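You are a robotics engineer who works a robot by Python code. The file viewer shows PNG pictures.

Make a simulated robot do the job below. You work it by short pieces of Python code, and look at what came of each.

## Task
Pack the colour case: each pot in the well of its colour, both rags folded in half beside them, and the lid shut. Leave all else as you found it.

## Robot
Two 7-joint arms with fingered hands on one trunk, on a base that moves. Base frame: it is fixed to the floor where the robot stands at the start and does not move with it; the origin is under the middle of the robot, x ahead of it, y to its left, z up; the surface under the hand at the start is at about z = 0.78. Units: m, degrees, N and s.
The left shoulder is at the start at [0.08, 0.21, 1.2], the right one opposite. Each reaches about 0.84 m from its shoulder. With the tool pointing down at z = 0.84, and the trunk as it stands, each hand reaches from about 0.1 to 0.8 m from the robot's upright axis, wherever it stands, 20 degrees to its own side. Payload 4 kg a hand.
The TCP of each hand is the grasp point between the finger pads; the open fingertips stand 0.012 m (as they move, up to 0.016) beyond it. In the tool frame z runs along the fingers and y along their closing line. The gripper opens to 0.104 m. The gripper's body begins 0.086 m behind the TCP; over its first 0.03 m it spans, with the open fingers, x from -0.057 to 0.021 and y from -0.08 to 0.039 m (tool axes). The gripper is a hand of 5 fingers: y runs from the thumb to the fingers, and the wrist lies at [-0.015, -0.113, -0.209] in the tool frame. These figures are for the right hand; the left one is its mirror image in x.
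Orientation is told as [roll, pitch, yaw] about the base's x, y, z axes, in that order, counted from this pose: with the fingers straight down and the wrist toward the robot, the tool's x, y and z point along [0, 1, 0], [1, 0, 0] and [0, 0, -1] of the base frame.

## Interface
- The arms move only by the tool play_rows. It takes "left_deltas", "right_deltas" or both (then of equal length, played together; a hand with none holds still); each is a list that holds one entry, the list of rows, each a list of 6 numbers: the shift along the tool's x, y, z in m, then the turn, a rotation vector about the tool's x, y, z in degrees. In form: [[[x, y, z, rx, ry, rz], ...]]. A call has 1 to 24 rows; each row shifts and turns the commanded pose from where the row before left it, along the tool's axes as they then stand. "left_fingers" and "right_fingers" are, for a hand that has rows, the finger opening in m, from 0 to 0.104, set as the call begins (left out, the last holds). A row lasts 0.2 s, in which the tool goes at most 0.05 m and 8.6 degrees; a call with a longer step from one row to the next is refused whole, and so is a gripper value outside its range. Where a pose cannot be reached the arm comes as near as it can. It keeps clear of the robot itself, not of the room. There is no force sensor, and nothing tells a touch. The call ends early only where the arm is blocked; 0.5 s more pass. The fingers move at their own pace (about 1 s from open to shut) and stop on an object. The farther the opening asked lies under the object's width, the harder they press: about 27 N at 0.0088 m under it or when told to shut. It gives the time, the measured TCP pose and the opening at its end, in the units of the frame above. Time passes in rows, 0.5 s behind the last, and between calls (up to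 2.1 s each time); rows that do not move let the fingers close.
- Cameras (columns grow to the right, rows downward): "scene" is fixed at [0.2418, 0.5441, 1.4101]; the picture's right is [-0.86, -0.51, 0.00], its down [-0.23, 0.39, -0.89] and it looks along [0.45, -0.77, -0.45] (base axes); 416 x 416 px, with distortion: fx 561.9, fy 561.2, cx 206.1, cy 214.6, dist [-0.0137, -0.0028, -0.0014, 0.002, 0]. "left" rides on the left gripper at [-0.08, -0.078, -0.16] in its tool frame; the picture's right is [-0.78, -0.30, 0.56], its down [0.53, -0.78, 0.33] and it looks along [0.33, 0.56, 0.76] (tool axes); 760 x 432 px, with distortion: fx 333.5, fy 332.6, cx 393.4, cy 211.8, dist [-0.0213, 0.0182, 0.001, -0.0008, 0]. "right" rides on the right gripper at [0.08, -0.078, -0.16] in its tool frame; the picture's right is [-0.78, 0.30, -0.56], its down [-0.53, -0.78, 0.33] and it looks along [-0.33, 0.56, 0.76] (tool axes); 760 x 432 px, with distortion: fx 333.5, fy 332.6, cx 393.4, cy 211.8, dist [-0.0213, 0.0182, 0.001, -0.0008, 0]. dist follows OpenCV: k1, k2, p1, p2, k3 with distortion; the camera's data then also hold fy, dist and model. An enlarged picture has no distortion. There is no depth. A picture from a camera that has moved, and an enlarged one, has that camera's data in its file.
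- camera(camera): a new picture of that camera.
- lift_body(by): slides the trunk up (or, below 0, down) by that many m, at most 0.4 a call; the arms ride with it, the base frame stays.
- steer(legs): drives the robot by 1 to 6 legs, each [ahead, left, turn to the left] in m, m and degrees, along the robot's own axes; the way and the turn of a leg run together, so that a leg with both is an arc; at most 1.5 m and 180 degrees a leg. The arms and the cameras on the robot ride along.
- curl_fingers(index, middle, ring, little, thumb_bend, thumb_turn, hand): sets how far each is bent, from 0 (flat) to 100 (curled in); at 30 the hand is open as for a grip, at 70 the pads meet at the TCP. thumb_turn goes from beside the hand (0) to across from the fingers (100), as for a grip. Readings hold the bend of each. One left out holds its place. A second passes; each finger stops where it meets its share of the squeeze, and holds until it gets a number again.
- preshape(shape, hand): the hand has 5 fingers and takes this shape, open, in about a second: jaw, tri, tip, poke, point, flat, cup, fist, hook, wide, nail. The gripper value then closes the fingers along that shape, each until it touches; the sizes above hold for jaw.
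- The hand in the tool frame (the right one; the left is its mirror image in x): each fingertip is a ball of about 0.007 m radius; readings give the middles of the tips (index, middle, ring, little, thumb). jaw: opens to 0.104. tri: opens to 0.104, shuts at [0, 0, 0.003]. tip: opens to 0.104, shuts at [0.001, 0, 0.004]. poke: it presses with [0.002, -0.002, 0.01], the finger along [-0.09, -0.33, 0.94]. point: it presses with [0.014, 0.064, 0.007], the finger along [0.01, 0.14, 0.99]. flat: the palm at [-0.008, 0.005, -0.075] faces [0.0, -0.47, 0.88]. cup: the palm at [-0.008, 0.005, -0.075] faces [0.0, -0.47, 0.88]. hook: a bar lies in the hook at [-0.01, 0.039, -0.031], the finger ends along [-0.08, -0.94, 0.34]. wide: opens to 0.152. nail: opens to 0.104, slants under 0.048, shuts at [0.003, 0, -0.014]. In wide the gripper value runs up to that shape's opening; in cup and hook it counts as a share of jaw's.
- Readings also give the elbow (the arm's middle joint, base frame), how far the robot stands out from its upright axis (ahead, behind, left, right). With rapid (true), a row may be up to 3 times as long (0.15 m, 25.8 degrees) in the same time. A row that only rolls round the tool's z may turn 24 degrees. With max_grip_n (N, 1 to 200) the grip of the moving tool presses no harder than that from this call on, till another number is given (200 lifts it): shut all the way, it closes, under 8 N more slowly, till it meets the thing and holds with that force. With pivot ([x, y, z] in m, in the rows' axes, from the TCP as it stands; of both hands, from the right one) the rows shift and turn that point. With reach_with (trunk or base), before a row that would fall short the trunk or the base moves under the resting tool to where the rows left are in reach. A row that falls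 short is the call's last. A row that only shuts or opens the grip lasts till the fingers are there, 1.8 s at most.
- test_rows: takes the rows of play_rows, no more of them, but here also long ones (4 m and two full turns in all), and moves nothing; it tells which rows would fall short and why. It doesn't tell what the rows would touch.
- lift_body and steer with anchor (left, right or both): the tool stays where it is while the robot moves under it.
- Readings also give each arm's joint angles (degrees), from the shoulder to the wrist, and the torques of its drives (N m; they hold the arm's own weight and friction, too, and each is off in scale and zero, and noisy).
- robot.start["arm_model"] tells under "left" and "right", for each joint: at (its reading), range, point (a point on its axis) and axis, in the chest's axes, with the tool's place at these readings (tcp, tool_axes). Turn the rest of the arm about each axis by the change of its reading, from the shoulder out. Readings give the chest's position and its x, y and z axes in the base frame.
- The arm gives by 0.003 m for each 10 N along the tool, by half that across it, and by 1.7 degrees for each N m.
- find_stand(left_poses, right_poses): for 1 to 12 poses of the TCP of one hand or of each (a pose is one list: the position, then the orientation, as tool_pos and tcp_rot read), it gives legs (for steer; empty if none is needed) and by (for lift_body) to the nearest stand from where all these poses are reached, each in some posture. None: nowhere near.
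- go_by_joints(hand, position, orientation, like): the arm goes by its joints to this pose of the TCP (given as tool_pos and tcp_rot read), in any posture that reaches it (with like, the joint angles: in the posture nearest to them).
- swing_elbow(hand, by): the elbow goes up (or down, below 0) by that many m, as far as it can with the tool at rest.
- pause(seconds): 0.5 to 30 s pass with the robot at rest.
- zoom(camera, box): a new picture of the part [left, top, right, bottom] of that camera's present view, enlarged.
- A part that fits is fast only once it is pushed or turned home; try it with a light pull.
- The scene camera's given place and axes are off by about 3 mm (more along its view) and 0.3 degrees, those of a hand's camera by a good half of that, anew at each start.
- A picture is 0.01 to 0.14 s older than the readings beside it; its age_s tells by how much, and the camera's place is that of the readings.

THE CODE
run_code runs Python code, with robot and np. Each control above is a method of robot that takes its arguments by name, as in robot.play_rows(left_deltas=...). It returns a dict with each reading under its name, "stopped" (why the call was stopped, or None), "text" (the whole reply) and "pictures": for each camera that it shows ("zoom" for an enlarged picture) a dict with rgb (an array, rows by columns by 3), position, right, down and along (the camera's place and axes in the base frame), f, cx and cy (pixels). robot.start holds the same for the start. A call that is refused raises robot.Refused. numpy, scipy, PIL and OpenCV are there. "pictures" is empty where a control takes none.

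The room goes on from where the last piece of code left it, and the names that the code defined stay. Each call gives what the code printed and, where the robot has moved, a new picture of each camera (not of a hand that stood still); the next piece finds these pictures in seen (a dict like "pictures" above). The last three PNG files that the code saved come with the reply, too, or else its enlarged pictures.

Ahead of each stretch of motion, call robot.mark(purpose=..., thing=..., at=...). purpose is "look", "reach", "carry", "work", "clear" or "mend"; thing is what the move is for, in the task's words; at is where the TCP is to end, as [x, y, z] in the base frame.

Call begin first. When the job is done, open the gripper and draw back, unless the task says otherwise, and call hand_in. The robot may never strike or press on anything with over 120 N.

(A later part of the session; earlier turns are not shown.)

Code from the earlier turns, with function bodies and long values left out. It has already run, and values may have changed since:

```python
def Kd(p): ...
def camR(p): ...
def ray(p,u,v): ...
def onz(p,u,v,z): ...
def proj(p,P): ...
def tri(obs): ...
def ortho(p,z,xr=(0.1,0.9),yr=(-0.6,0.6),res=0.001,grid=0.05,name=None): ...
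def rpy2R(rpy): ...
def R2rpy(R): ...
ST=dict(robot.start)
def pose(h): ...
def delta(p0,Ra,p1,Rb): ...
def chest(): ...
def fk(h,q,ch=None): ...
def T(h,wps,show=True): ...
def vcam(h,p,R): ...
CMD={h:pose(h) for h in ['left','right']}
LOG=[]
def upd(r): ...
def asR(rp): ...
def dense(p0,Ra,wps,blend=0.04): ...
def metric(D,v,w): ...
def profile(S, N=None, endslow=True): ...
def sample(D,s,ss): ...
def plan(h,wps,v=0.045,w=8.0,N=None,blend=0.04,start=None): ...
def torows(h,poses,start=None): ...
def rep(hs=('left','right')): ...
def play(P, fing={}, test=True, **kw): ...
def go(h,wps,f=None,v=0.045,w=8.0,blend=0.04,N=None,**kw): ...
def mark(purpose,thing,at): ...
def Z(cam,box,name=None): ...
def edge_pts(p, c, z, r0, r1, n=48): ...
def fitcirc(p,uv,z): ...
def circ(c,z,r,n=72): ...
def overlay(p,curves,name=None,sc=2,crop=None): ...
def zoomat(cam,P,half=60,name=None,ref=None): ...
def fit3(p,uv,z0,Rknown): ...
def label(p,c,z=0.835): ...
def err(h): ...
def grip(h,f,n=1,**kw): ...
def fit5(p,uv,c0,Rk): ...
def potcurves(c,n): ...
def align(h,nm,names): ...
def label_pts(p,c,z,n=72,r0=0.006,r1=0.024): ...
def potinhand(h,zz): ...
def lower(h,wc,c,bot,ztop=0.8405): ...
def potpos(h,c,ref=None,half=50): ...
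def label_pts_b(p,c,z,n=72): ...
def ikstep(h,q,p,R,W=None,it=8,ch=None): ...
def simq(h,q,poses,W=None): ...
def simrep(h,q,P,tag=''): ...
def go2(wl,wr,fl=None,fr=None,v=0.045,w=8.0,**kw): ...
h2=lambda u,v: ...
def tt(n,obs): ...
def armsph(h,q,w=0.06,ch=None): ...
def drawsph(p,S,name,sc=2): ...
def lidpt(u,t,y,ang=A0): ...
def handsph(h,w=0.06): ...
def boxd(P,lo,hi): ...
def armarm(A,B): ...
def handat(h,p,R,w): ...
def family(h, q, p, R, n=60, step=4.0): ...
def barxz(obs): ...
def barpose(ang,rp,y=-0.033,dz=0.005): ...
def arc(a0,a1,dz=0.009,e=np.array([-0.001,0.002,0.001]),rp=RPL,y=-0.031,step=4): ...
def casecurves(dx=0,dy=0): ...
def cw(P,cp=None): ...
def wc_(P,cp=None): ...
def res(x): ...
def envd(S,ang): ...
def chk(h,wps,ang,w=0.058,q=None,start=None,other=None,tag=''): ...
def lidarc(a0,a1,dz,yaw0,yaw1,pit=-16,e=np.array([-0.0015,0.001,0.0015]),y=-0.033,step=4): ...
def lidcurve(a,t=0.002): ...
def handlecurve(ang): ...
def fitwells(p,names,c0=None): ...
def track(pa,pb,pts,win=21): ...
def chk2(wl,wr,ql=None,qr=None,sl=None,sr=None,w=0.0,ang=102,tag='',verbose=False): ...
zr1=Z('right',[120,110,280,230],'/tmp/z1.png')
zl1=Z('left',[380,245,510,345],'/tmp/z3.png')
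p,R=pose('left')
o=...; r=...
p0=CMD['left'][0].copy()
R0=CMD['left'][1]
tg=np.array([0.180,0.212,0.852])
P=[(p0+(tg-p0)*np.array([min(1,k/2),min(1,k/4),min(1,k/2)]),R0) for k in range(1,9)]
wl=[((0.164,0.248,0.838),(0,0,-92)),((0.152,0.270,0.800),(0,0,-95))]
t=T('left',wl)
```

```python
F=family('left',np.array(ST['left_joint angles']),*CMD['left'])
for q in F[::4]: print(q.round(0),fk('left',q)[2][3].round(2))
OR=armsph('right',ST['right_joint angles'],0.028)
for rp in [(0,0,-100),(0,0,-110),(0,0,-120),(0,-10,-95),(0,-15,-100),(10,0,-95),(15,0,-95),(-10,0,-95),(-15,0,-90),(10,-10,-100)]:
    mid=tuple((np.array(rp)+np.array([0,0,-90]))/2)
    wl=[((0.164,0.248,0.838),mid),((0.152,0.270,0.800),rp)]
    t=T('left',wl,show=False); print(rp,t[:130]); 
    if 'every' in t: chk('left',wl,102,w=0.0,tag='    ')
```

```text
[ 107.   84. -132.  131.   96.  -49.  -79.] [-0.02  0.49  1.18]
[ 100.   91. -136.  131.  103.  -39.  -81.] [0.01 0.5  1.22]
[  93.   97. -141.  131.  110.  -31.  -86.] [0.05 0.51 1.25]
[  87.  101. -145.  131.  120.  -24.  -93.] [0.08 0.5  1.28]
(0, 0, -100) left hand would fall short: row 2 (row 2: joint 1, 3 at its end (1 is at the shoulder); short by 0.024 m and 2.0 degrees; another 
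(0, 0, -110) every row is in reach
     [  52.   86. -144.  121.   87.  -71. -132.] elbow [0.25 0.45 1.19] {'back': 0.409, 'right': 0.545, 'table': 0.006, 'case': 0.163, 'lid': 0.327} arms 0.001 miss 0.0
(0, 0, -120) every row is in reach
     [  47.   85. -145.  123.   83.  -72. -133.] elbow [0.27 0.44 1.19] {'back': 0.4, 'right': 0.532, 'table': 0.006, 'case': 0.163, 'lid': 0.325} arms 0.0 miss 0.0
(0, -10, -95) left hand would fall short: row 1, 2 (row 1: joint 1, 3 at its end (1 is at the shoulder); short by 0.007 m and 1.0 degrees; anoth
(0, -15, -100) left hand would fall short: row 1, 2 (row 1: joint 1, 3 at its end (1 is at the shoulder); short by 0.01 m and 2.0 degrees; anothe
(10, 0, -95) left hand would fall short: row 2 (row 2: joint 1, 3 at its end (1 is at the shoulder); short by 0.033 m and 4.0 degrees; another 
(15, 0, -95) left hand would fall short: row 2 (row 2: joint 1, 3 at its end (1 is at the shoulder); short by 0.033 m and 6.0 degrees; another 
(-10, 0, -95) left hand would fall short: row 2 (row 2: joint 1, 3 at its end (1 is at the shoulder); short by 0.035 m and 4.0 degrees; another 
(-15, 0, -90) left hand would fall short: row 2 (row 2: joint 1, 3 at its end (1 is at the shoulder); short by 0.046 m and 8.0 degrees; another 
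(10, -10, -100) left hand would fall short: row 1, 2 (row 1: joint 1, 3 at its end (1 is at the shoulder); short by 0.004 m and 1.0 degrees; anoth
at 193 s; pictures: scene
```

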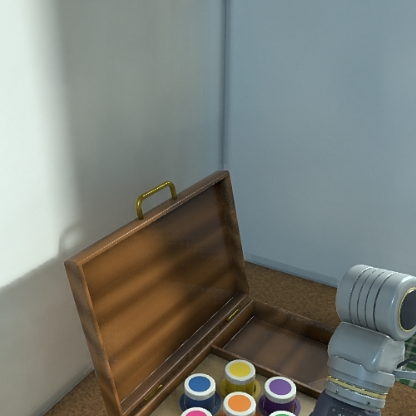

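```python
wl=[((0.166,0.248,0.838),(0,0,-100)),((0.154,0.269,0.800),(0,0,-110))]
P=plan('left',wl,v=0.01,w=2); qs=simq('left',ST['left_joint angles'],P)
for q,p in zip(qs,P):
    S=armsph('left',q,0.0); D=np.linalg.norm(S[:,None,:3]-OR[None,:,:3],axis=2)-S[:,None,3]-OR[None,:,3]; i,j=np.unravel_index(D.argmin(),D.shape)
    print(p[0].round(3),q.round(0),D.min().round(3),S[i].round(3),OR[j].round(3))
P=plan('left',wl,v=0.02); print(robot.test_rows(left_deltas=[torows('left',P)])['text'])
```

```text
[0.18  0.212 0.852] [  96.   94. -138.  130.  106.  -35.  -84.] 0.046 [0.22  0.194 0.94  0.018] [0.295 0.199 0.948 0.012]
[0.18  0.213 0.852] [  95.   94. -138.  130.  107.  -37.  -85.] 0.047 [0.219 0.193 0.94  0.018] [0.295 0.199 0.948 0.012]
[0.179 0.214 0.851] [  95.   94. -137.  130.  107.  -38.  -87.] 0.048 [0.217 0.214 0.949 0.019] [0.295 0.199 0.948 0.012]
[0.179 0.214 0.851] [  94.   94. -137.  129.  108.  -39.  -88.] 0.048 [0.217 0.213 0.949 0.019] [0.295 0.199 0.948 0.012]
[0.179 0.215 0.851] [  93.   93. -137.  129.  108.  -40.  -89.] 0.048 [0.216 0.212 0.949 0.019] [0.295 0.199 0.948 0.012]
[0.179 0.216 0.851] [  93.   93. -136.  128.  109.  -42.  -90.] 0.049 [0.216 0.212 0.949 0.019] [0.295 0.199 0.948 0.012]
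[0.178 0.217 0.85 ] [  92.   93. -136.  128.  109.  -43.  -92.] 0.049 [0.216 0.211 0.948 0.019] [0.295 0.199 0.948 0.012]
[0.178 0.217 0.85 ] [  91.   93. -135.  127.  109.  -44.  -93.] 0.049 [0.215 0.211 0.948 0.019] [0.295 0.199 0.948 0.012]
[0.178 0.218 0.85 ] [  90.   93. -135.  127.  110.  -45.  -94.] 0.05 [0.215 0.21  0.948 0.019] [0.295 0.199 0.948 0.012]
[0.177 0.219 0.849] [  89.   93. -135.  127.  110.  -46.  -95.] 0.05 [0.219 0.23  0.957 0.021] [0.295 0.199 0.948 0.012]
[0.177 0.219 0.849] [  88.   93. -134.  126.  110.  -47.  -96.] 0.05 [0.219 0.229 0.957 0.021] [0.295 0.199 0.948 0.012]
[0.177 0.22  0.849] [  88.   92. -134.  126.  110.  -48.  -97.] 0.05 [0.219 0.229 0.957 0.021] [0.295 0.199 0.948 0.012]
[0.177 0.221 0.849] [  87.   92. -134.  126.  110.  -49.  -98.] 0.049 [0.219 0.228 0.957 0.021] [0.295 0.199 0.948 0.012]
[0.176 0.222 0.848] [  86.   92. -134.  125.  110.  -50.  -99.] 0.049 [0.219 0.227 0.956 0.021] [0.295 0.199 0.948 0.012]
[0.176 0.222 0.848] [  85.   92. -133.  125.  110.  -51. -100.] 0.049 [0.219 0.226 0.956 0.021] [0.295 0.199 0.948 0.012]
[0.176 0.223 0.848] [  84.   92. -133.  125.  110.  -52. -101.] 0.049 [0.218 0.226 0.956 0.021] [0.295 0.199 0.948 0.012]
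[0.175 0.224 0.847] [  83.   92. -133.  124.  110.  -53. -102.] 0.049 [0.218 0.225 0.955 0.021] [0.295 0.199 0.948 0.012]
[0.175 0.224 0.847] [  82.   92. -133.  124.  110.  -54. -103.] 0.048 [0.228 0.243 0.965 0.022] [0.295 0.199 0.948 0.012]
[0.175 0.225 0.847] [  81.   92. -133.  124.  110.  -55. -104.] 0.047 [0.228 0.242 0.965 0.022] [0.295 0.199 0.948 0.012]
[0.175 0.226 0.847] [  81.   92. -133.  124.  110.  -56. -105.] 0.046 [0.228 0.24  0.965 0.022] [0.295 0.199 0.948 0.012]
[0.174 0.227 0.846] [  80.   92. -132.  123.  110.  -56. -106.] 0.045 [0.229 0.239 0.964 0.022] [0.295 0.199 0.948 0.012]
[0.174 0.227 0.846] [  79.   92. -132.  123.  110.  -57. -107.] 0.045 [0.229 0.238 0.964 0.022] [0.295 0.199 0.948 0.012]
[0.174 0.228 0.846] [  78.   91. -132.  123.  110.  -58. -108.] 0.044 [0.229 0.237 0.964 0.022] [0.295 0.199 0.948 0.012]
[0.173 0.229 0.845] [  77.   91. -132.  123.  110.  -59. -108.] 0.043 [0.229 0.236 0.963 0.022] [0.295 0.199 0.948 0.012]
[0.173 0.229 0.845] [  76.   91. -132.  123.  109.  -60. -109.] 0.043 [0.229 0.235 0.963 0.022] [0.295 0.199 0.948 0.012]
[0.173 0.23  0.845] [  75.   91. -132.  122.  109.  -60. -110.] 0.042 [0.229 0.233 0.963 0.022] [0.295 0.199 0.948 0.012]
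[0.173 0.231 0.845] [  74.   91. -132.  122.  109.  -61. -111.] 0.042 [0.228 0.232 0.963 0.022] [0.295 0.199 0.948 0.012]
[0.172 0.232 0.844] [  73.   91. -132.  122.  109.  -62. -112.] 0.041 [0.228 0.231 0.962 0.022] [0.295 0.199 0.948 0.012]
[0.172 0.232 0.844] [  72.   91. -132.  122.  108.  -62. -113.] 0.041 [0.228 0.23  0.962 0.022] [0.295 0.199 0.948 0.012]
[0.172 0.233 0.844] [  72.   91. -132.  122.  108.  -63. -113.] 0.041 [0.227 0.249 0.974 0.036] [0.295 0.199 0.948 0.012]
[0.171 0.234 0.843] [  71.   91. -132.  122.  108.  -64. -114.] 0.04 [0.227 0.248 0.973 0.036] [0.295 0.199 0.948 0.012]
[0.171 0.235 0.843] [  70.   91. -132.  122.  107.  -64. -115.] 0.039 [0.236 0.251 0.987 0.037] [0.295 0.199 0.948 0.012]
[0.171 0.235 0.843] [  69.   91. -132.  122.  107.  -65. -116.] 0.037 [0.236 0.25  0.987 0.037] [0.295 0.199 0.948 0.012]
[0.171 0.236 0.842] [  68.   91. -132.  122.  107.  -65. -117.] 0.036 [0.236 0.248 0.986 0.037] [0.295 0.199 0.948 0.012]
[0.17  0.237 0.842] [  67.   91. -132.  122.  106.  -66. -117.] 0.035 [0.236 0.247 0.986 0.037] [0.295 0.199 0.948 0.012]
[0.17  0.238 0.841] [  66.   91. -132.  122.  106.  -67. -118.] 0.034 [0.236 0.245 0.985 0.037] [0.295 0.199 0.948 0.012]
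[0.17  0.239 0.841] [  65.   91. -132.  122.  105.  -67. -119.] 0.033 [0.236 0.244 0.985 0.037] [0.295 0.199 0.948 0.012]
[0.169 0.24  0.84 ] [  65.   91. -133.  122.  105.  -68. -120.] 0.032 [0.236 0.242 0.984 0.037] [0.295 0.199 0.948 0.012]
[0.169 0.24  0.84 ] [  64.   90. -133.  122.  104.  -68. -120.] 0.032 [0.235 0.241 0.984 0.037] [0.295 0.199 0.948 0.012]
[0.168 0.241 0.839] [  63.   90. -133.  122.  104.  -69. -121.] 0.031 [0.235 0.24  0.983 0.037] [0.295 0.199 0.948 0.012]
[0.168 0.242 0.838] [  62.   90. -133.  122.  103.  -69. -122.] 0.03 [0.244 0.24  0.996 0.039] [0.295 0.199 0.948 0.012]
[0.168 0.243 0.838] [  61.   90. -133.  122.  103.  -69. -122.] 0.029 [0.244 0.238 0.996 0.039] [0.295 0.199 0.948 0.012]
[0.167 0.244 0.837] [  60.   90. -134.  122.  102.  -70. -123.] 0.028 [0.243 0.236 0.995 0.039] [0.295 0.199 0.948 0.012]
[0.167 0.245 0.836] [  60.   90. -134.  122.  101.  -70. -124.] 0.027 [0.243 0.235 0.994 0.039] [0.295 0.199 0.948 0.012]
[0.166 0.246 0.835] [  59.   90. -134.  122.  101.  -71. -125.] 0.027 [0.252 0.233 1.007 0.04 ] [0.303 0.187 0.958 0.018]
[0.166 0.247 0.834] [  58.   90. -134.  122.  100.  -71. -125.] 0.026 [0.251 0.231 1.006 0.04 ] [0.303 0.187 0.958 0.018]
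[0.165 0.248 0.833] [  57.   90. -135.  122.   99.  -71. -126.] 0.024 [0.288 0.237 1.035 0.05 ] [0.303 0.187 0.958 0.018]
[0.165 0.249 0.832] [  56.   89. -135.  122.   98.  -71. -126.] 0.022 [0.287 0.234 1.034 0.05 ] [0.303 0.187 0.958 0.018]
[0.164 0.251 0.83 ] [  56.   89. -136.  122.   97.  -72. -127.] 0.02 [0.286 0.231 1.033 0.05 ] [0.303 0.187 0.958 0.018]
[0.164 0.252 0.829] [  55.   89. -136.  122.   97.  -72. -128.] 0.017 [0.284 0.228 1.031 0.05 ] [0.303 0.187 0.958 0.018]
[0.163 0.253 0.827] [  54.   89. -137.  122.   96.  -72. -128.] 0.015 [0.282 0.225 1.029 0.05 ] [0.303 0.187 0.958 0.018]
[0.162 0.255 0.825] [  53.   88. -137.  122.   94.  -72. -129.] 0.013 [0.28  0.223 1.027 0.05 ] [0.303 0.187 0.958 0.018]
[0.161 0.257 0.821] [  53.   88. -138.  122.   93.  -72. -130.] 0.01 [0.278 0.222 1.023 0.05 ] [0.303 0.187 0.958 0.018]
[0.158 0.261 0.814] [  52.   87. -140.  122.   91.  -72. -131.] 0.005 [0.274 0.222 1.016 0.05 ] [0.303 0.187 0.958 0.018]
[0.156 0.265 0.807] [  52.   86. -142.  121.   89.  -71. -131.] 0.002 [0.271 0.222 1.009 0.05 ] [0.303 0.187 0.958 0.018]
[0.155 0.268 0.802] [  52.   86. -143.  121.   88.  -71. -132.] -0.0 [0.268 0.222 1.005 0.05 ] [0.303 0.187 0.958 0.018]
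[0.154 0.269 0.8  ] [  51.   86. -143.  121.   87.  -71. -132.] -0.001 [0.267 0.222 1.003 0.05 ] [0.303 0.187 0.958 0.018]
every row is in reach
left fingertips at the last pose, as now bent (base frame): [[0.15, 0.272, 0.796], [0.153, 0.26, 0.85], [0.151, 0.243, 0.858], [0.148, 0.232, 0.865], [0.161, 0.266, 0.796]]
at 193 s; pictures: scene
```

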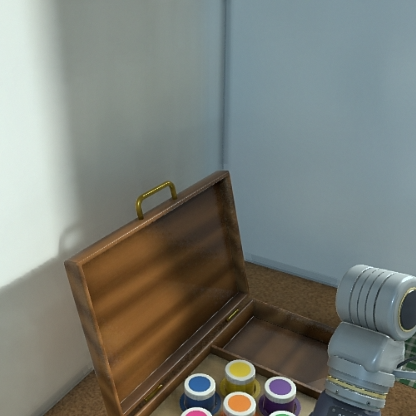

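```python
import types,builtins
used=set()
def names(co):
    s=set(co.co_names)
    for k in co.co_consts:
        if isinstance(k,types.CodeType): s|=names(k)
    return s
for k,f in list(globals().items()):
    if isinstance(f,types.FunctionType) and f.__globals__ is globals():
        used|={n for n in names(f.__code__) if n in globals() and not isinstance(globals()[n],(types.FunctionType,types.ModuleType))}
print(sorted(used))
R0=np.array([[0,1,0],[1,0,0],[0,0,-1]],float)
print(rpy2R([0,0,-90]).round(2),CMD['left'][1].round(2))
```

```text
['AM', 'CAMT', 'CC', 'CMD', 'CP', 'HEX', 'HG', 'LOG', 'R0', 'RL', 'RR', 'Rot', 'S0', 'S6', 'ST', 'TB', 'UB', 'Za', 'Zb', 'Zc', 'full', 'robot', 'x']
[[ 1.  0.  0.]
 [ 0. -1.  0.]
 [ 0.  0. -1.]] [[ 1.  0.  0.]
 [ 0. -1.  0.]
 [ 0.  0. -1.]]
at 193 s; pictures: none, as the robot has not moved
```

```python
for rp in [(0,0,-90),(0,0,-95),(0,0,-100)]:
    mid=tuple((np.array(rp)+np.array([0,0,-90]))/2)
    wl=[((0.164,0.248,0.838),mid),((0.152,0.270,0.800),rp)]
    print(rp,robot.test_rows(left_deltas=[torows('left',plan('left',wl,v=0.02))])['text'])
    chk('left',wl,102,w=0.0,tag='    ')
```

```text
(0, 0, -90) every row is in reach
left fingertips at the last pose, as now bent (base frame): [[0.149, 0.266, 0.797], [0.159, 0.273, 0.851], [0.176, 0.277, 0.859], [0.187, 0.278, 0.866], [0.151, 0.278, 0.797]]
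     [ 107.   90. -144.  119.  111.  -41. -106.] elbow [-0.02  0.49  1.21] {'back': 0.506, 'right': 0.553, 'table': 0.006, 'case': 0.165, 'lid': 0.392} arms 0.049 miss 0.0
(0, 0, -95) every row is in reach
left fingertips at the last pose, as now bent (base frame): [[0.149, 0.266, 0.797], [0.159, 0.272, 0.851], [0.177, 0.275, 0.859], [0.188, 0.275, 0.866], [0.152, 0.278, 0.797]]
     [ 105.   89. -143.  118.  110.  -44. -107.] elbow [-0.01  0.5   1.21] {'back': 0.505, 'right': 0.553, 'table': 0.006, 'case': 0.166, 'lid': 0.392} arms 0.049 miss 0.0
(0, 0, -100) every row is in reach
left fingertips at the last pose, as now bent (base frame): [[0.148, 0.266, 0.797], [0.159, 0.272, 0.851], [0.177, 0.273, 0.859], [0.188, 0.272, 0.866], [0.153, 0.278, 0.797]]
     [ 103.   89. -143.  118.  110.  -46. -109.] elbow [-0.    0.5   1.21] {'back': 0.504, 'right': 0.553, 'table': 0.006, 'case': 0.166, 'lid': 0.392} arms 0.049 miss 0.0
at 193 s; pictures: scene
```

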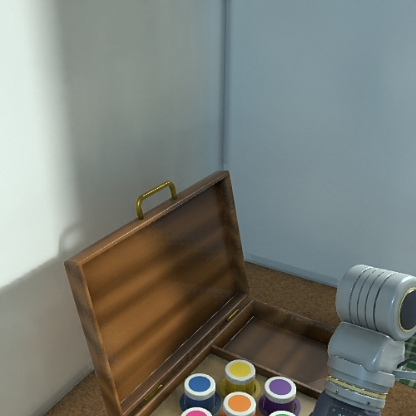

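```python
wl=[((0.164,0.248,0.838),(0,0,-93)),((0.152,0.270,0.800),(0,0,-96))]
mark('work','red rag',wl[-1][0])
go('left',wl,v=0.02)
pr=robot.camera(camera='right')['pictures']['right']
ortho(pr,0.788,xr=(0.11,0.36),yr=(0.12,0.34),res=0.0004,grid=0.02,name='/tmp/o1.png')
Z('left',[300,200,540,340],'/tmp/z1.png')
zoomat('right',np.array([0.23,0.24,0.79]),90,'/tmp/z2.png')
```

```text
left pos [0.152  0.268  0.8014] rpy [0.1, -0.3, -96.0] w 0.0001 err [ 0.     -0.002   0.0014] elbow [-0.0125, 0.4945, 1.2141] q [105.9, 89.5, -143.5, 118.6, 110.2, -44.4, -108.5]
at 195 s; pictures: scene, left, o1.png, z1.png, z2.png
```

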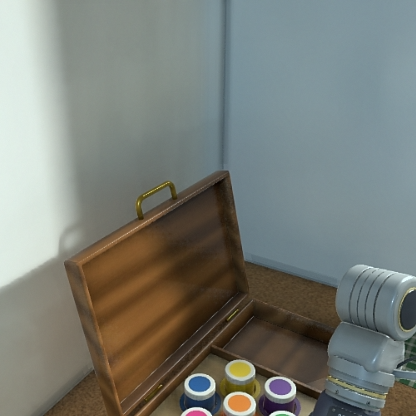

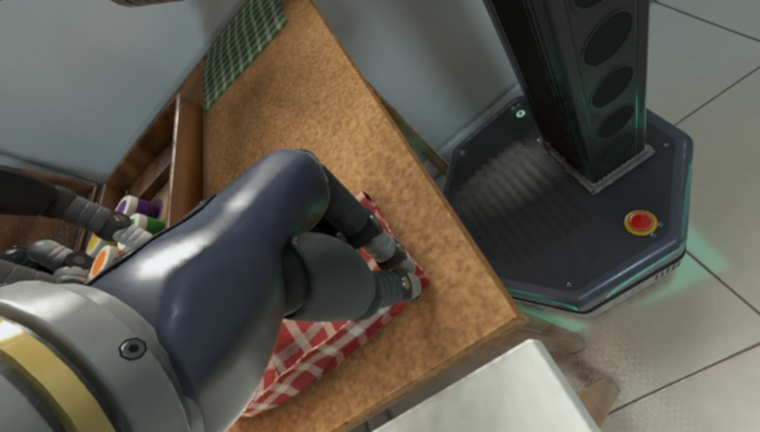

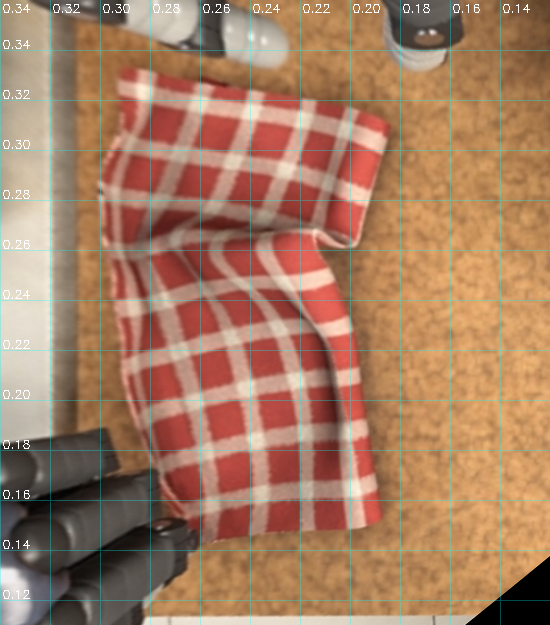

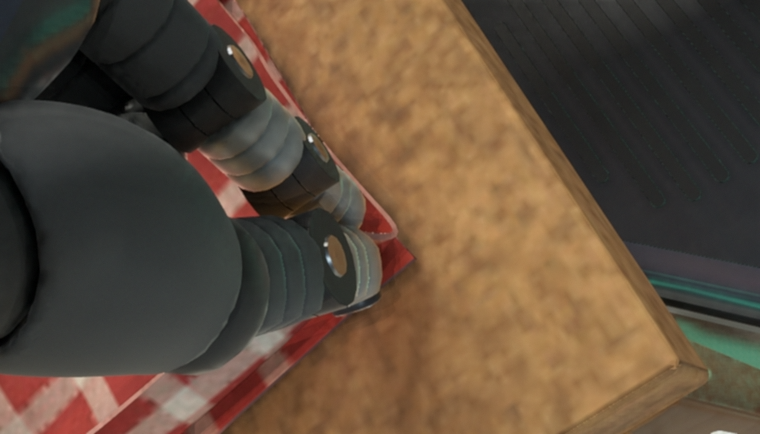

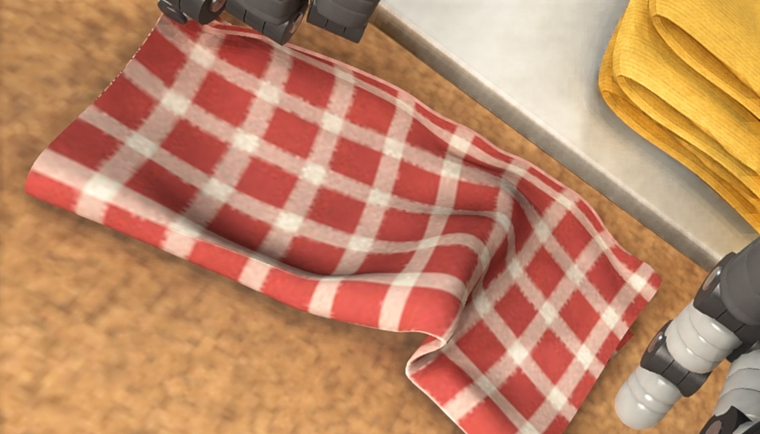

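```python
mark('clear','red rag',(0.152,0.268,0.83))
pA,RA=CMD['left']
P=[(pA,RA)]*3+[(pA+np.array([0,0.0,dz]),RA) for dz in (0.005,0.013,0.022,0.03)]
play({'left':P},{'left':0.028}); rep(['left'])
pr=robot.camera(camera='right')['pictures']['right']
Z('left',[300,200,540,340],'/tmp/z1.png')
zoomat('right',np.array([0.23,0.24,0.79]),90,'/tmp/z2.png')
```

```text
left pos [0.1514 0.2687 0.8311] rpy [0.1, -0.3, -95.9] w 0.0299 err [-0.0006 -0.0013  0.0011] elbow [-0.0157, 0.4899, 1.2428] q [106.5, 95.1, -140.7, 122.7, 114.5, -45.5, -108.9]
at 198 s; pictures: scene, left, z1.png, z2.png
```

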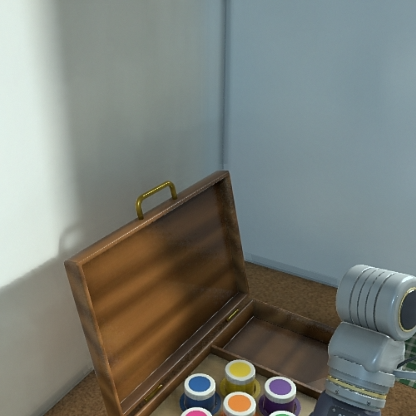

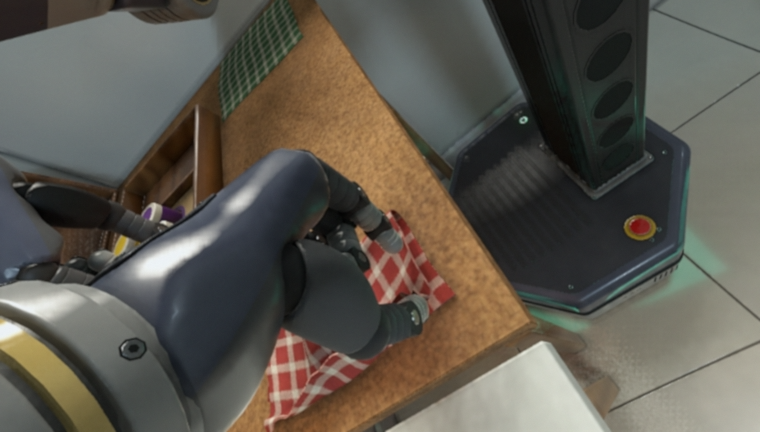

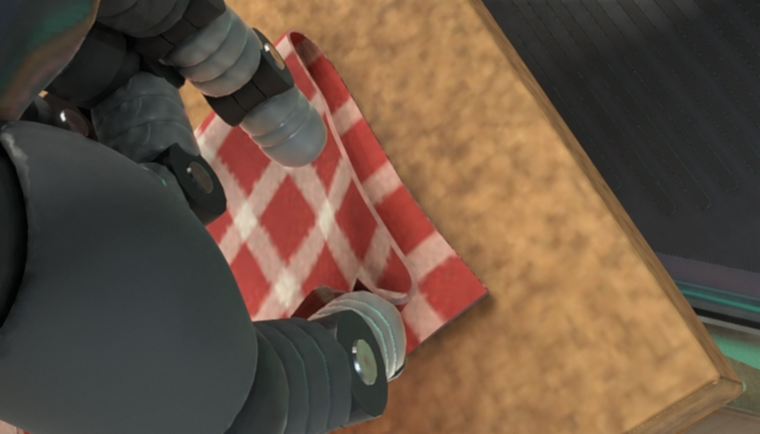

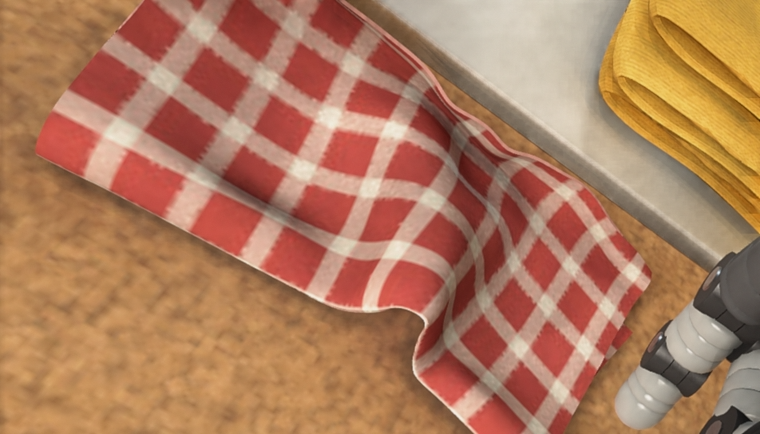

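```python
Z('left',[380,275,460,335],'/tmp/z1.png')
Z('right',[150,60,330,170],'/tmp/z2.png')
print(ST['left_fingertips'],ST['left_bend'])
print(LOG[-1])
```

```text
[[0.0002, 0.0218, 0.0034], [0.0078, -0.0049, -0.0469], [0.0244, -0.0071, -0.0548], [0.0362, -0.0074, -0.0617], [-0.0005, -0.022, 0.0029]] [58.0, 93.0, 95.0, 96.0, 58.0, 100.0]
time: 197.9
left_tool_pos: [0.1514, 0.2687, 0.8311]
left_tcp_rot: [0.1, -0.3, -95.9]
left_width: 0.0299
left_shape: tip
left_bend: [58.0, 93.0, 95.0, 96.0, 58.0, 100.0]
left_fingertips: [[0.0002, 0.0218, 0.0034], [0.0078, -0.0049, -0.0469], [0.0244, -0.0071, -0.0548], [0.0362, -0.0074, -0.0617], [-0.0005, -0.022, 0.0029]]
left_joint angles: [106.5, 95.1, -140.7, 122.7, 114.5, -45.5, -108.9]
left_joint torques: [0.02, 11.09, 2.66, 3.56, 0.83, -0.24, -0.07]
left_elbow: [-0.0157, 0.4899, 1.2428]
right_tool_pos: [0.3105, 0.17, 0.8702]
right_tcp_rot: [0.2, -0.2, 90.0]
right_width: 0.0278
right_shape: tip
right_bend: [59.0, 93.0, 95.0, 96.0, 59.0, 100.0]
right_fingertips: [[0.0002, 0.0215, 0.0044], [-0.0092, -0.004, -0.0467], [-0.0248, -0.0064, -0.0552], [-0.036, -0.0081, -0.0616], [0.0, -0.0208, 0.0028]]
right_joint angles: [-13.7, 31.1, -45.7, 94.1, 38.7, -80.5, -22.5]
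right_joint torques: [-0.1, 9.01, 3.44, 3.9, 0.27, 0.75, 0.02]
right_elbow: [0.2234, -0.1912, 0.9361]
left joints allow a turn about the tool's z of: [160.0, -10.0]
trunk travel left (down, up): [-0.575, 0.265]
robot x, y, heading: [-0.0017, -0.0024, 0.1]
stands out: [0.373, 0.27, 0.557, 0.286]
chest position: [0.0015, 0.001, 1.1998]
chest axes: [[1.0, 0.0, -0.0011], [0.0, 1.0, -0.0014], [0.0011, 0.0014, 1.0]]
at 198 s; pictures: z1.png, z2.png
```

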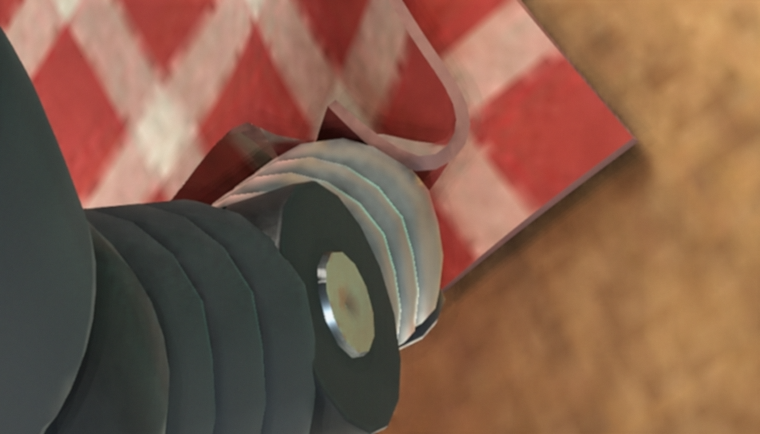

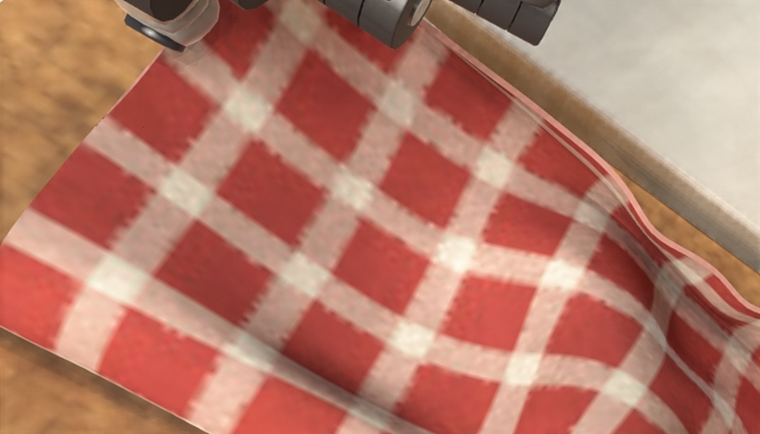

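```python
mark('mend','red rag',(0.160,0.266,0.793))
go('left',[((0.160,0.266,0.81),(2,0,-96)),((0.160,0.266,0.7925),(3,0,-96))],v=0.012)
Z('left',[300,200,540,340],'/tmp/z1.png')
pA,RA=CMD['left']
P=[(pA+np.array([0,0.001*k,0.0002*k]),RA) for k in range(1,6)]
play({'left':P},{'left':0.07}); rep(['left']); print(ST['left_fingertips'])
Z('left',[300,200,540,340],'/tmp/z2.png')
zoomat('right',np.array([0.23,0.24,0.79]),90,'/tmp/z3.png')
```

```text
left pos [0.1594 0.2666 0.7929] rpy [2.7, 0.0, -96.0] w 0.0294 err [-0.0006  0.0006  0.0004] elbow [-0.0152, 0.4978, 1.2031] q [105.7, 88.0, -144.6, 117.9, 109.4, -41.6, -110.0]
left pos [0.1593 0.2709 0.7941] rpy [3.0, -0.2, -95.9] w 0.0565 err [-0.0007 -0.0001  0.0006] elbow [-0.0169, 0.4951, 1.2089] q [106.8, 88.1, -143.9, 117.4, 110.3, -42.7, -111.7]
[[-0.0003, 0.0362, 0.0047], [0.0083, -0.0037, -0.0507], [0.0252, -0.0066, -0.0593], [0.0365, -0.0082, -0.0655], [0.0005, -0.0322, 0.0029]]
at 202 s; pictures: scene, left, z1.png, z2.png, z3.png
```

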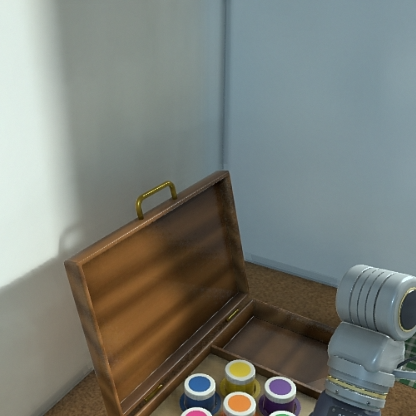

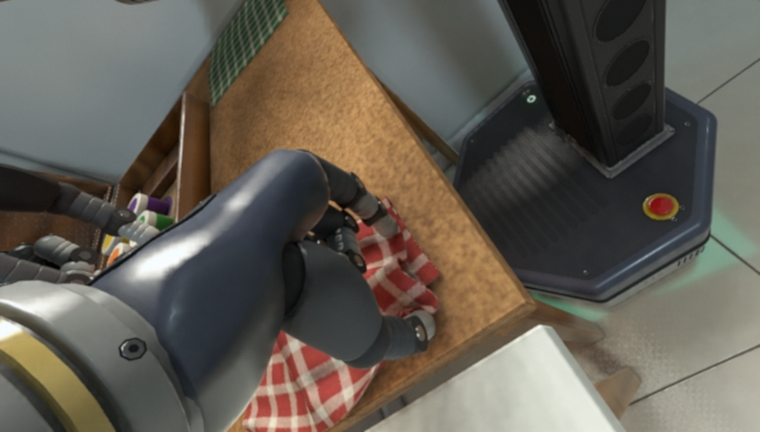

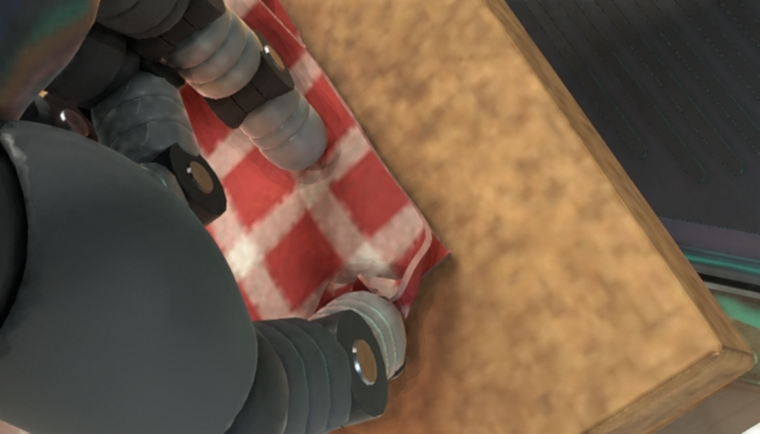

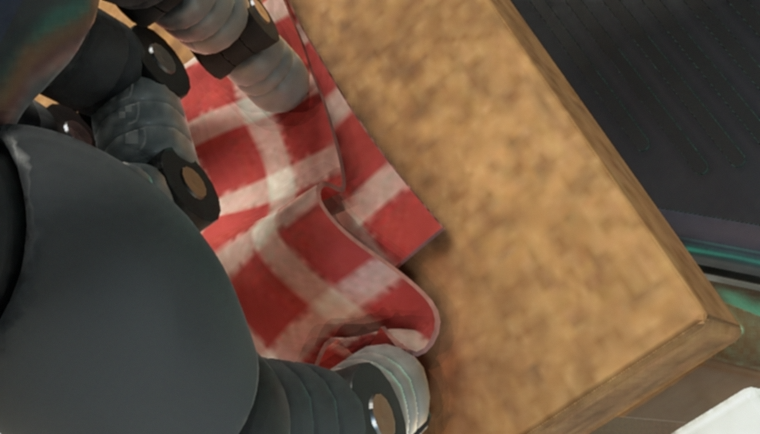

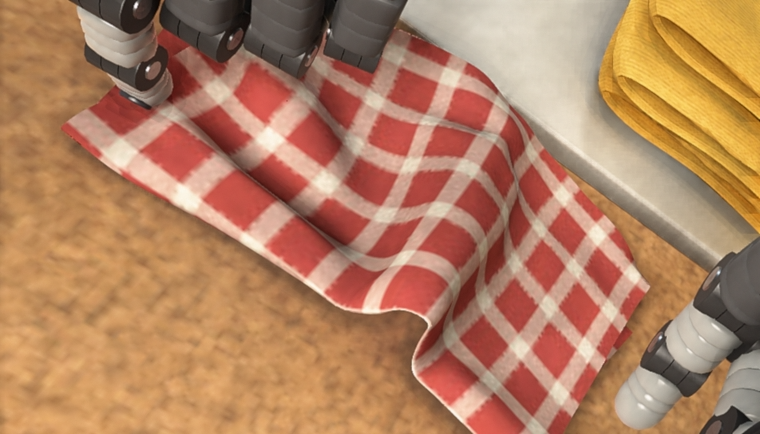

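```python
r=robot.camera(camera='left'); print(r['text'][:700])
Z('left',[385,280,475,350],'/tmp/z1.png')
Z('left',[340,190,500,350],'/tmp/z2.png')
pr=robot.camera(camera='right')['pictures']['right']
ortho(pr,0.788,xr=(0.11,0.36),yr=(0.12,0.34),res=0.0004,grid=0.02,name='/tmp/o1.png')
```

```text
taken
at 202 s; pictures: z1.png, z2.png, o1.png
```

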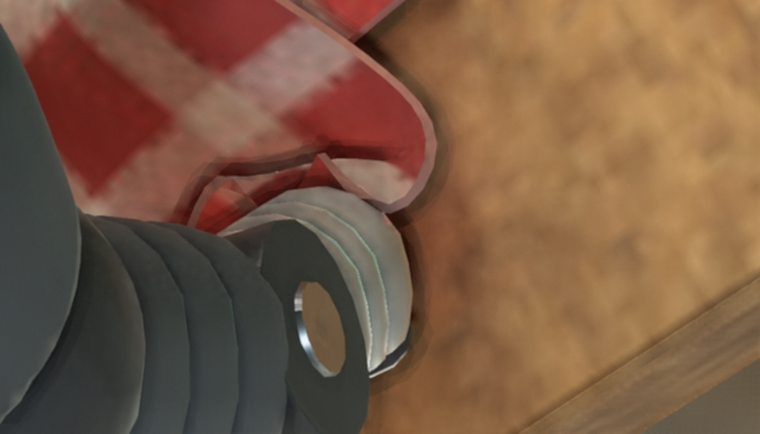

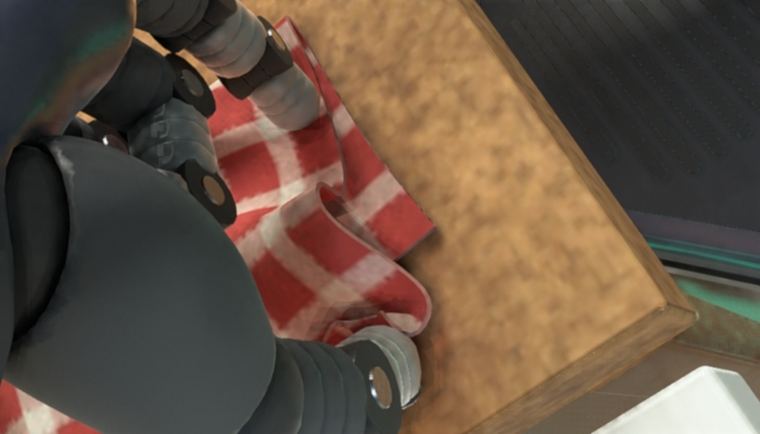

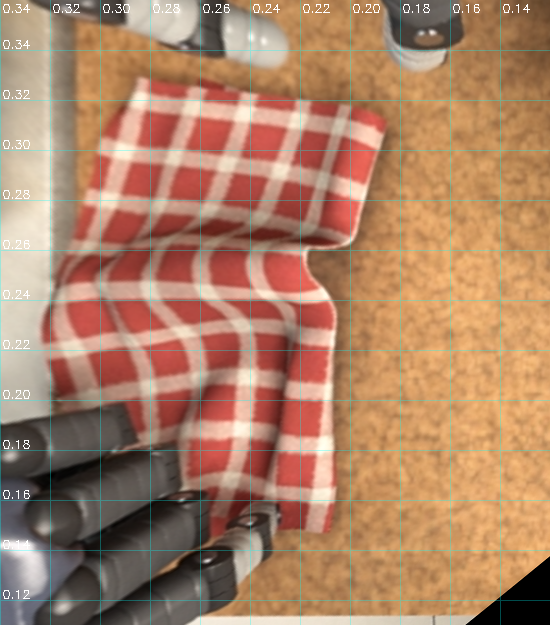

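```python
mark('mend','red rag',(0.160,0.266,0.825))
go('left',[((0.160,0.268,0.825),(3,0,-96))],v=0.015)
print(ST['left_fingertips'])
Z('left',[340,200,530,360],'/tmp/z1.png')
zoomat('right',np.array([0.22,0.26,0.79]),90,'/tmp/z2.png')
```

```text
left pos [0.1605 0.2679 0.8249] rpy [3.0, -0.2, -95.8] w 0.0719 err [ 0.0005 -0.0001 -0.0001] elbow [-0.016, 0.492, 1.2384] q [106.6, 94.4, -141.6, 122.4, 114.7, -42.7, -111.4]
[[-0.0004, 0.0429, 0.0039], [0.0089, -0.0039, -0.0469], [0.0253, -0.0074, -0.0563], [0.0369, -0.0074, -0.06], [0.0004, -0.0422, 0.0027]]
at 203 s; pictures: scene, left, z1.png, z2.png
```

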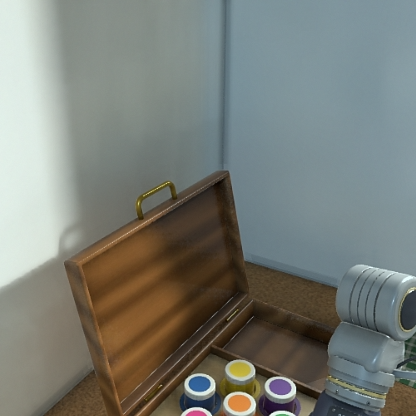

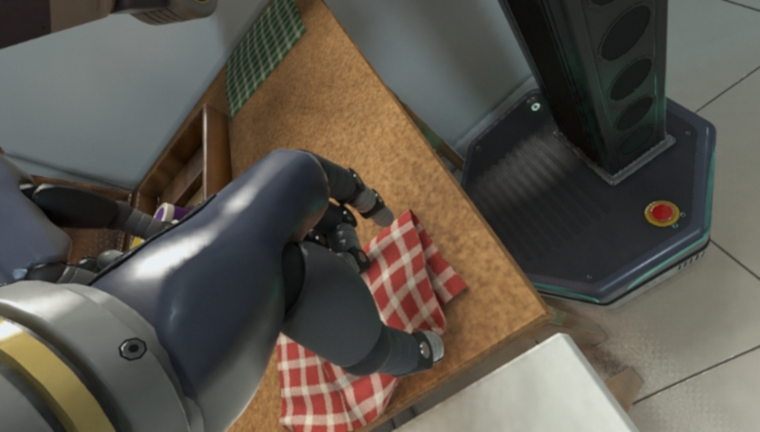

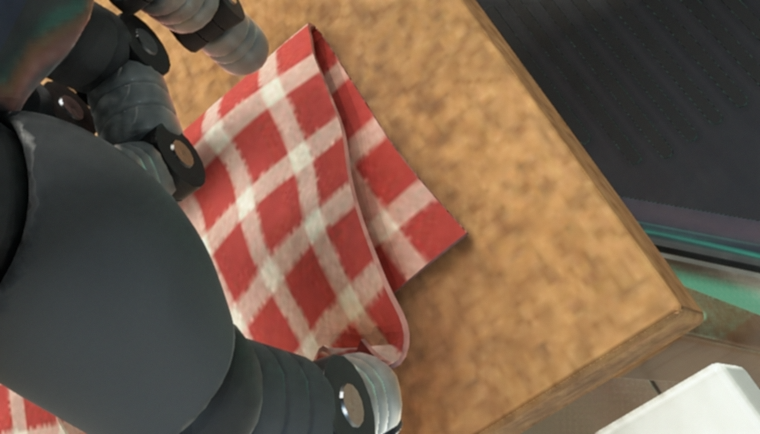

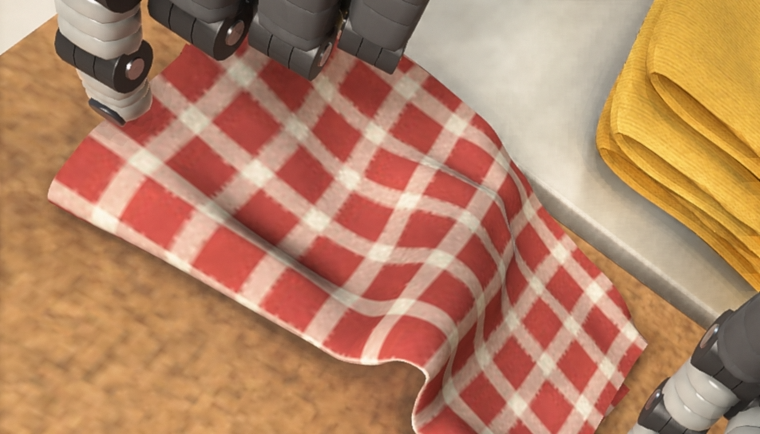

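```python
# attachment (thumb pad) is 0.011 left of the TCP at opening 0.022
wl=[((0.180,0.245,0.875),(3,0,-96),0.03),((0.193,0.190,0.890),(3,0,-96),0.02),((0.193,0.146,0.865),(3,0,-96))]
q,e=chk('left',wl,102,w=0.03,tag='back'); T('left',[w[:2] for w in wl])
wl2=[((0.176,0.198,0.853),(5,0,-98),0.02),((0.160,0.240,0.822),(8,0,-100),0.02),((0.157,0.254,0.800),(10,0,-100))]
q,e=chk('left',wl2,102,w=0.022,q=q,start=e,tag='fold'); T('left',[w[:2] for w in wl+wl2])
mark('mend','red rag',wl[-1][0])
go('left',wl,f=0.022,v=0.025)
Z('left',[300,180,600,400],'/tmp/z1.png')
pr=robot.camera(camera='right')['pictures']['right']
Z('right',[60,60,420,290],'/tmp/z2.png')
```

```text
back [  67.  100. -143.  136.   90.  -14.  -53.] elbow [0.18 0.49 1.27] {'back': 0.48, 'right': 0.473, 'table': 0.038, 'case': 0.156, 'lid': 0.379} arms 0.04 miss 0.0
left ((0.193, 0.146, 0.865), (3, 0, -96)) every row is in reach
fold [ 107.   90. -147.  121.  111.  -36. -120.] elbow [-0.02  0.49  1.22] {'back': 0.484, 'right': 0.483, 'table': 0.004, 'case': 0.158, 'lid': 0.382} arms 0.044 miss 0.0
left ((0.157, 0.254, 0.8), (10, 0, -100)) left hand would fall short: row 6 (row 6: joint 1, 3 at its end (1 is at the shoulder); short by 0.01 m and 1.0 degrees; another posture of the arm reaches the last pose; with reach_with the robot looks for a place from which the rows are in reach)
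left pos [0.1925 0.1448 0.8678] rpy [3.0, -0.2, -95.9] w 0.022 err [-0.0005 -0.0012  0.0028] elbow [0.1368, 0.5021, 1.2391] q [76.3, 94.7, -138.7, 137.3, 85.9, -23.5, -52.8]
at 206 s; pictures: scene, left, z1.png, z2.png
```

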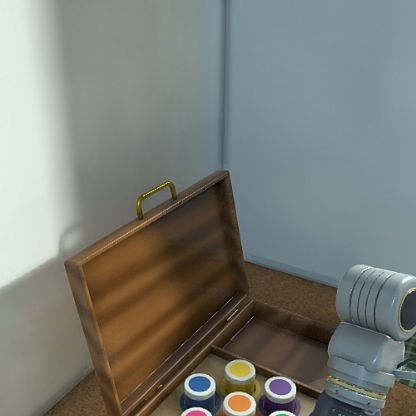

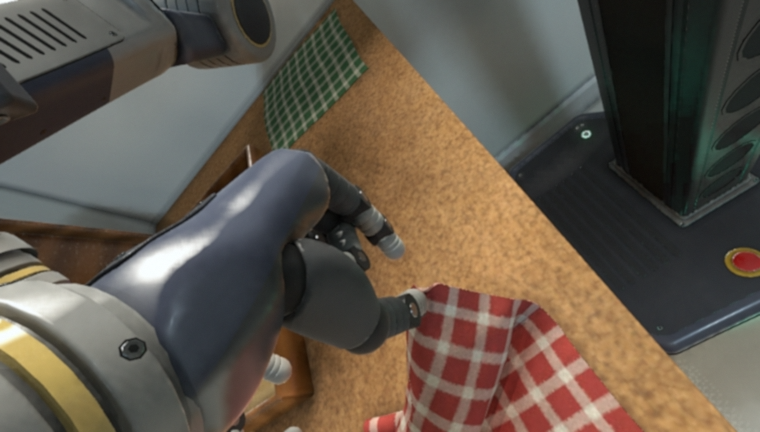

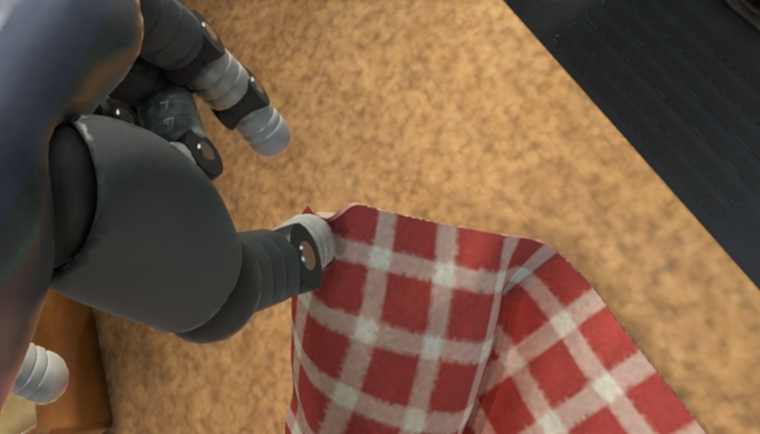

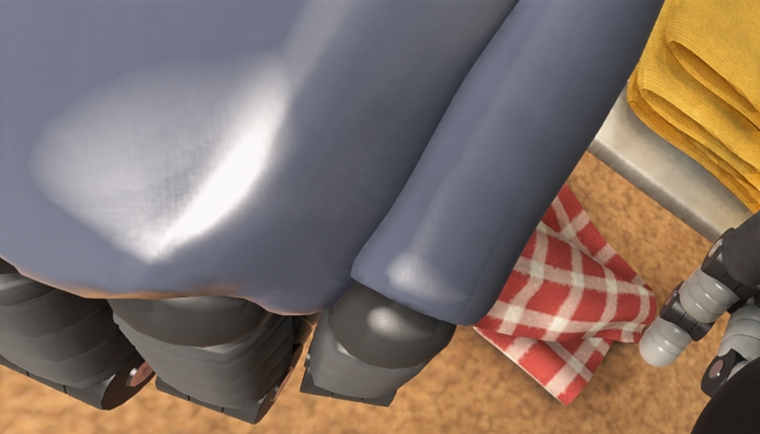

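```python
for rp in [(8,8,-100),(10,10,-100),(8,10,-96),(10,12,-96),(8,0,-105)]:
    a=np.array(rp); b=np.array([3,0,-96])
    wl2=[((0.176,0.198,0.853),b+(a-b)*0.4,0.02),((0.160,0.240,0.822),b+(a-b)*0.8,0.02),((0.157,0.254,0.800),rp,0.0),((0.157,0.254,0.789),rp)]
    t=robot.test_rows(left_deltas=[torows('left',plan('left',wl2,v=0.025))])['text']; print(rp,t)
    q,e=chk('left',wl2,102,w=0.022,tag='fold')
```

```text
(8, 8, -100) left hand would fall short: row 7 (row 7: joint 1, 3 at its end (1 is at the shoulder); short by 0.008 m and 1.0 degrees; another posture of the arm reaches the last pose; with reach_with the robot looks for a place from which the rows are in reach)
left fingertips at the last pose, as now bent (base frame): [[0.154, 0.237, 0.783], [0.158, 0.251, 0.838], [0.173, 0.25, 0.848], [0.183, 0.248, 0.856], [0.16, 0.273, 0.79]]
fold [ 106.   87. -147.  126.   85.  -36.  -95.] elbow [-0.01  0.5   1.2 ] {'back': 0.484, 'right': 0.482, 'table': -0.007, 'case': 0.158, 'lid': 0.381} arms 0.044 miss 0.006
(10, 10, -100) left hand would fall short: row 6, 7 (row 6: joint 1, 3 at its end (1 is at the shoulder); short by 0.01 m and 1.0 degrees; another posture of the arm reaches the last pose; with reach_with the robot looks for a place from which the rows are in reach)
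left fingertips at the last pose, as now bent (base frame): [[0.154, 0.237, 0.783], [0.156, 0.25, 0.838], [0.17, 0.248, 0.849], [0.18, 0.246, 0.857], [0.16, 0.273, 0.79]]
fold [ 107.   86. -146.  127.   80.  -36.  -91.] elbow [-0.02  0.5   1.19] {'back': 0.484, 'right': 0.482, 'table': -0.004, 'case': 0.158, 'lid': 0.381} arms 0.044 miss 0.015
(8, 10, -96) left hand would fall short: row 6, 7 (row 6: joint 1, 3 at its end (1 is at the shoulder); short by 0.007 m and 1.0 degrees; another posture of the arm reaches the last pose; with reach_with the robot looks for a place from which the rows are in reach)
left fingertips at the last pose, as now bent (base frame): [[0.155, 0.237, 0.783], [0.158, 0.249, 0.838], [0.173, 0.249, 0.848], [0.183, 0.248, 0.856], [0.159, 0.273, 0.79]]
fold [ 106.   86. -146.  127.   79.  -36.  -85.] elbow [-0.01  0.5   1.19] {'back': 0.484, 'right': 0.482, 'table': -0.004, 'case': 0.158, 'lid': 0.381} arms 0.044 miss 0.014
(10, 12, -96) left hand would fall short: row 6, 7 (row 6: joint 1, 3 at its end (1 is at the shoulder); short by 0.018 m and 2.0 degrees; another posture of the arm reaches the last pose; with reach_with the robot looks for a place from which the rows are in reach)
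left fingertips at the last pose, as now bent (base frame): [[0.155, 0.237, 0.782], [0.156, 0.248, 0.838], [0.171, 0.247, 0.849], [0.18, 0.245, 0.856], [0.159, 0.273, 0.791]]
fold [ 107.   86. -147.  129.   72.  -35.  -81.] elbow [-0.02  0.5   1.19] {'back': 0.484, 'right': 0.482, 'table': -0.005, 'case': 0.158, 'lid': 0.381} arms 0.044 miss 0.016
(8, 0, -105) every row is in reach
left fingertips at the last pose, as now bent (base frame): [[0.152, 0.236, 0.786], [0.159, 0.257, 0.838], [0.174, 0.256, 0.848], [0.184, 0.255, 0.855], [0.161, 0.272, 0.787]]
fold [ 103.   88. -147.  119.  109.  -39. -119.] elbow [0.   0.5  1.21] {'back': 0.483, 'right': 0.483, 'table': -0.006, 'case': 0.158, 'lid': 0.381} arms 0.044 miss 0.0
at 206 s; pictures: scene
```

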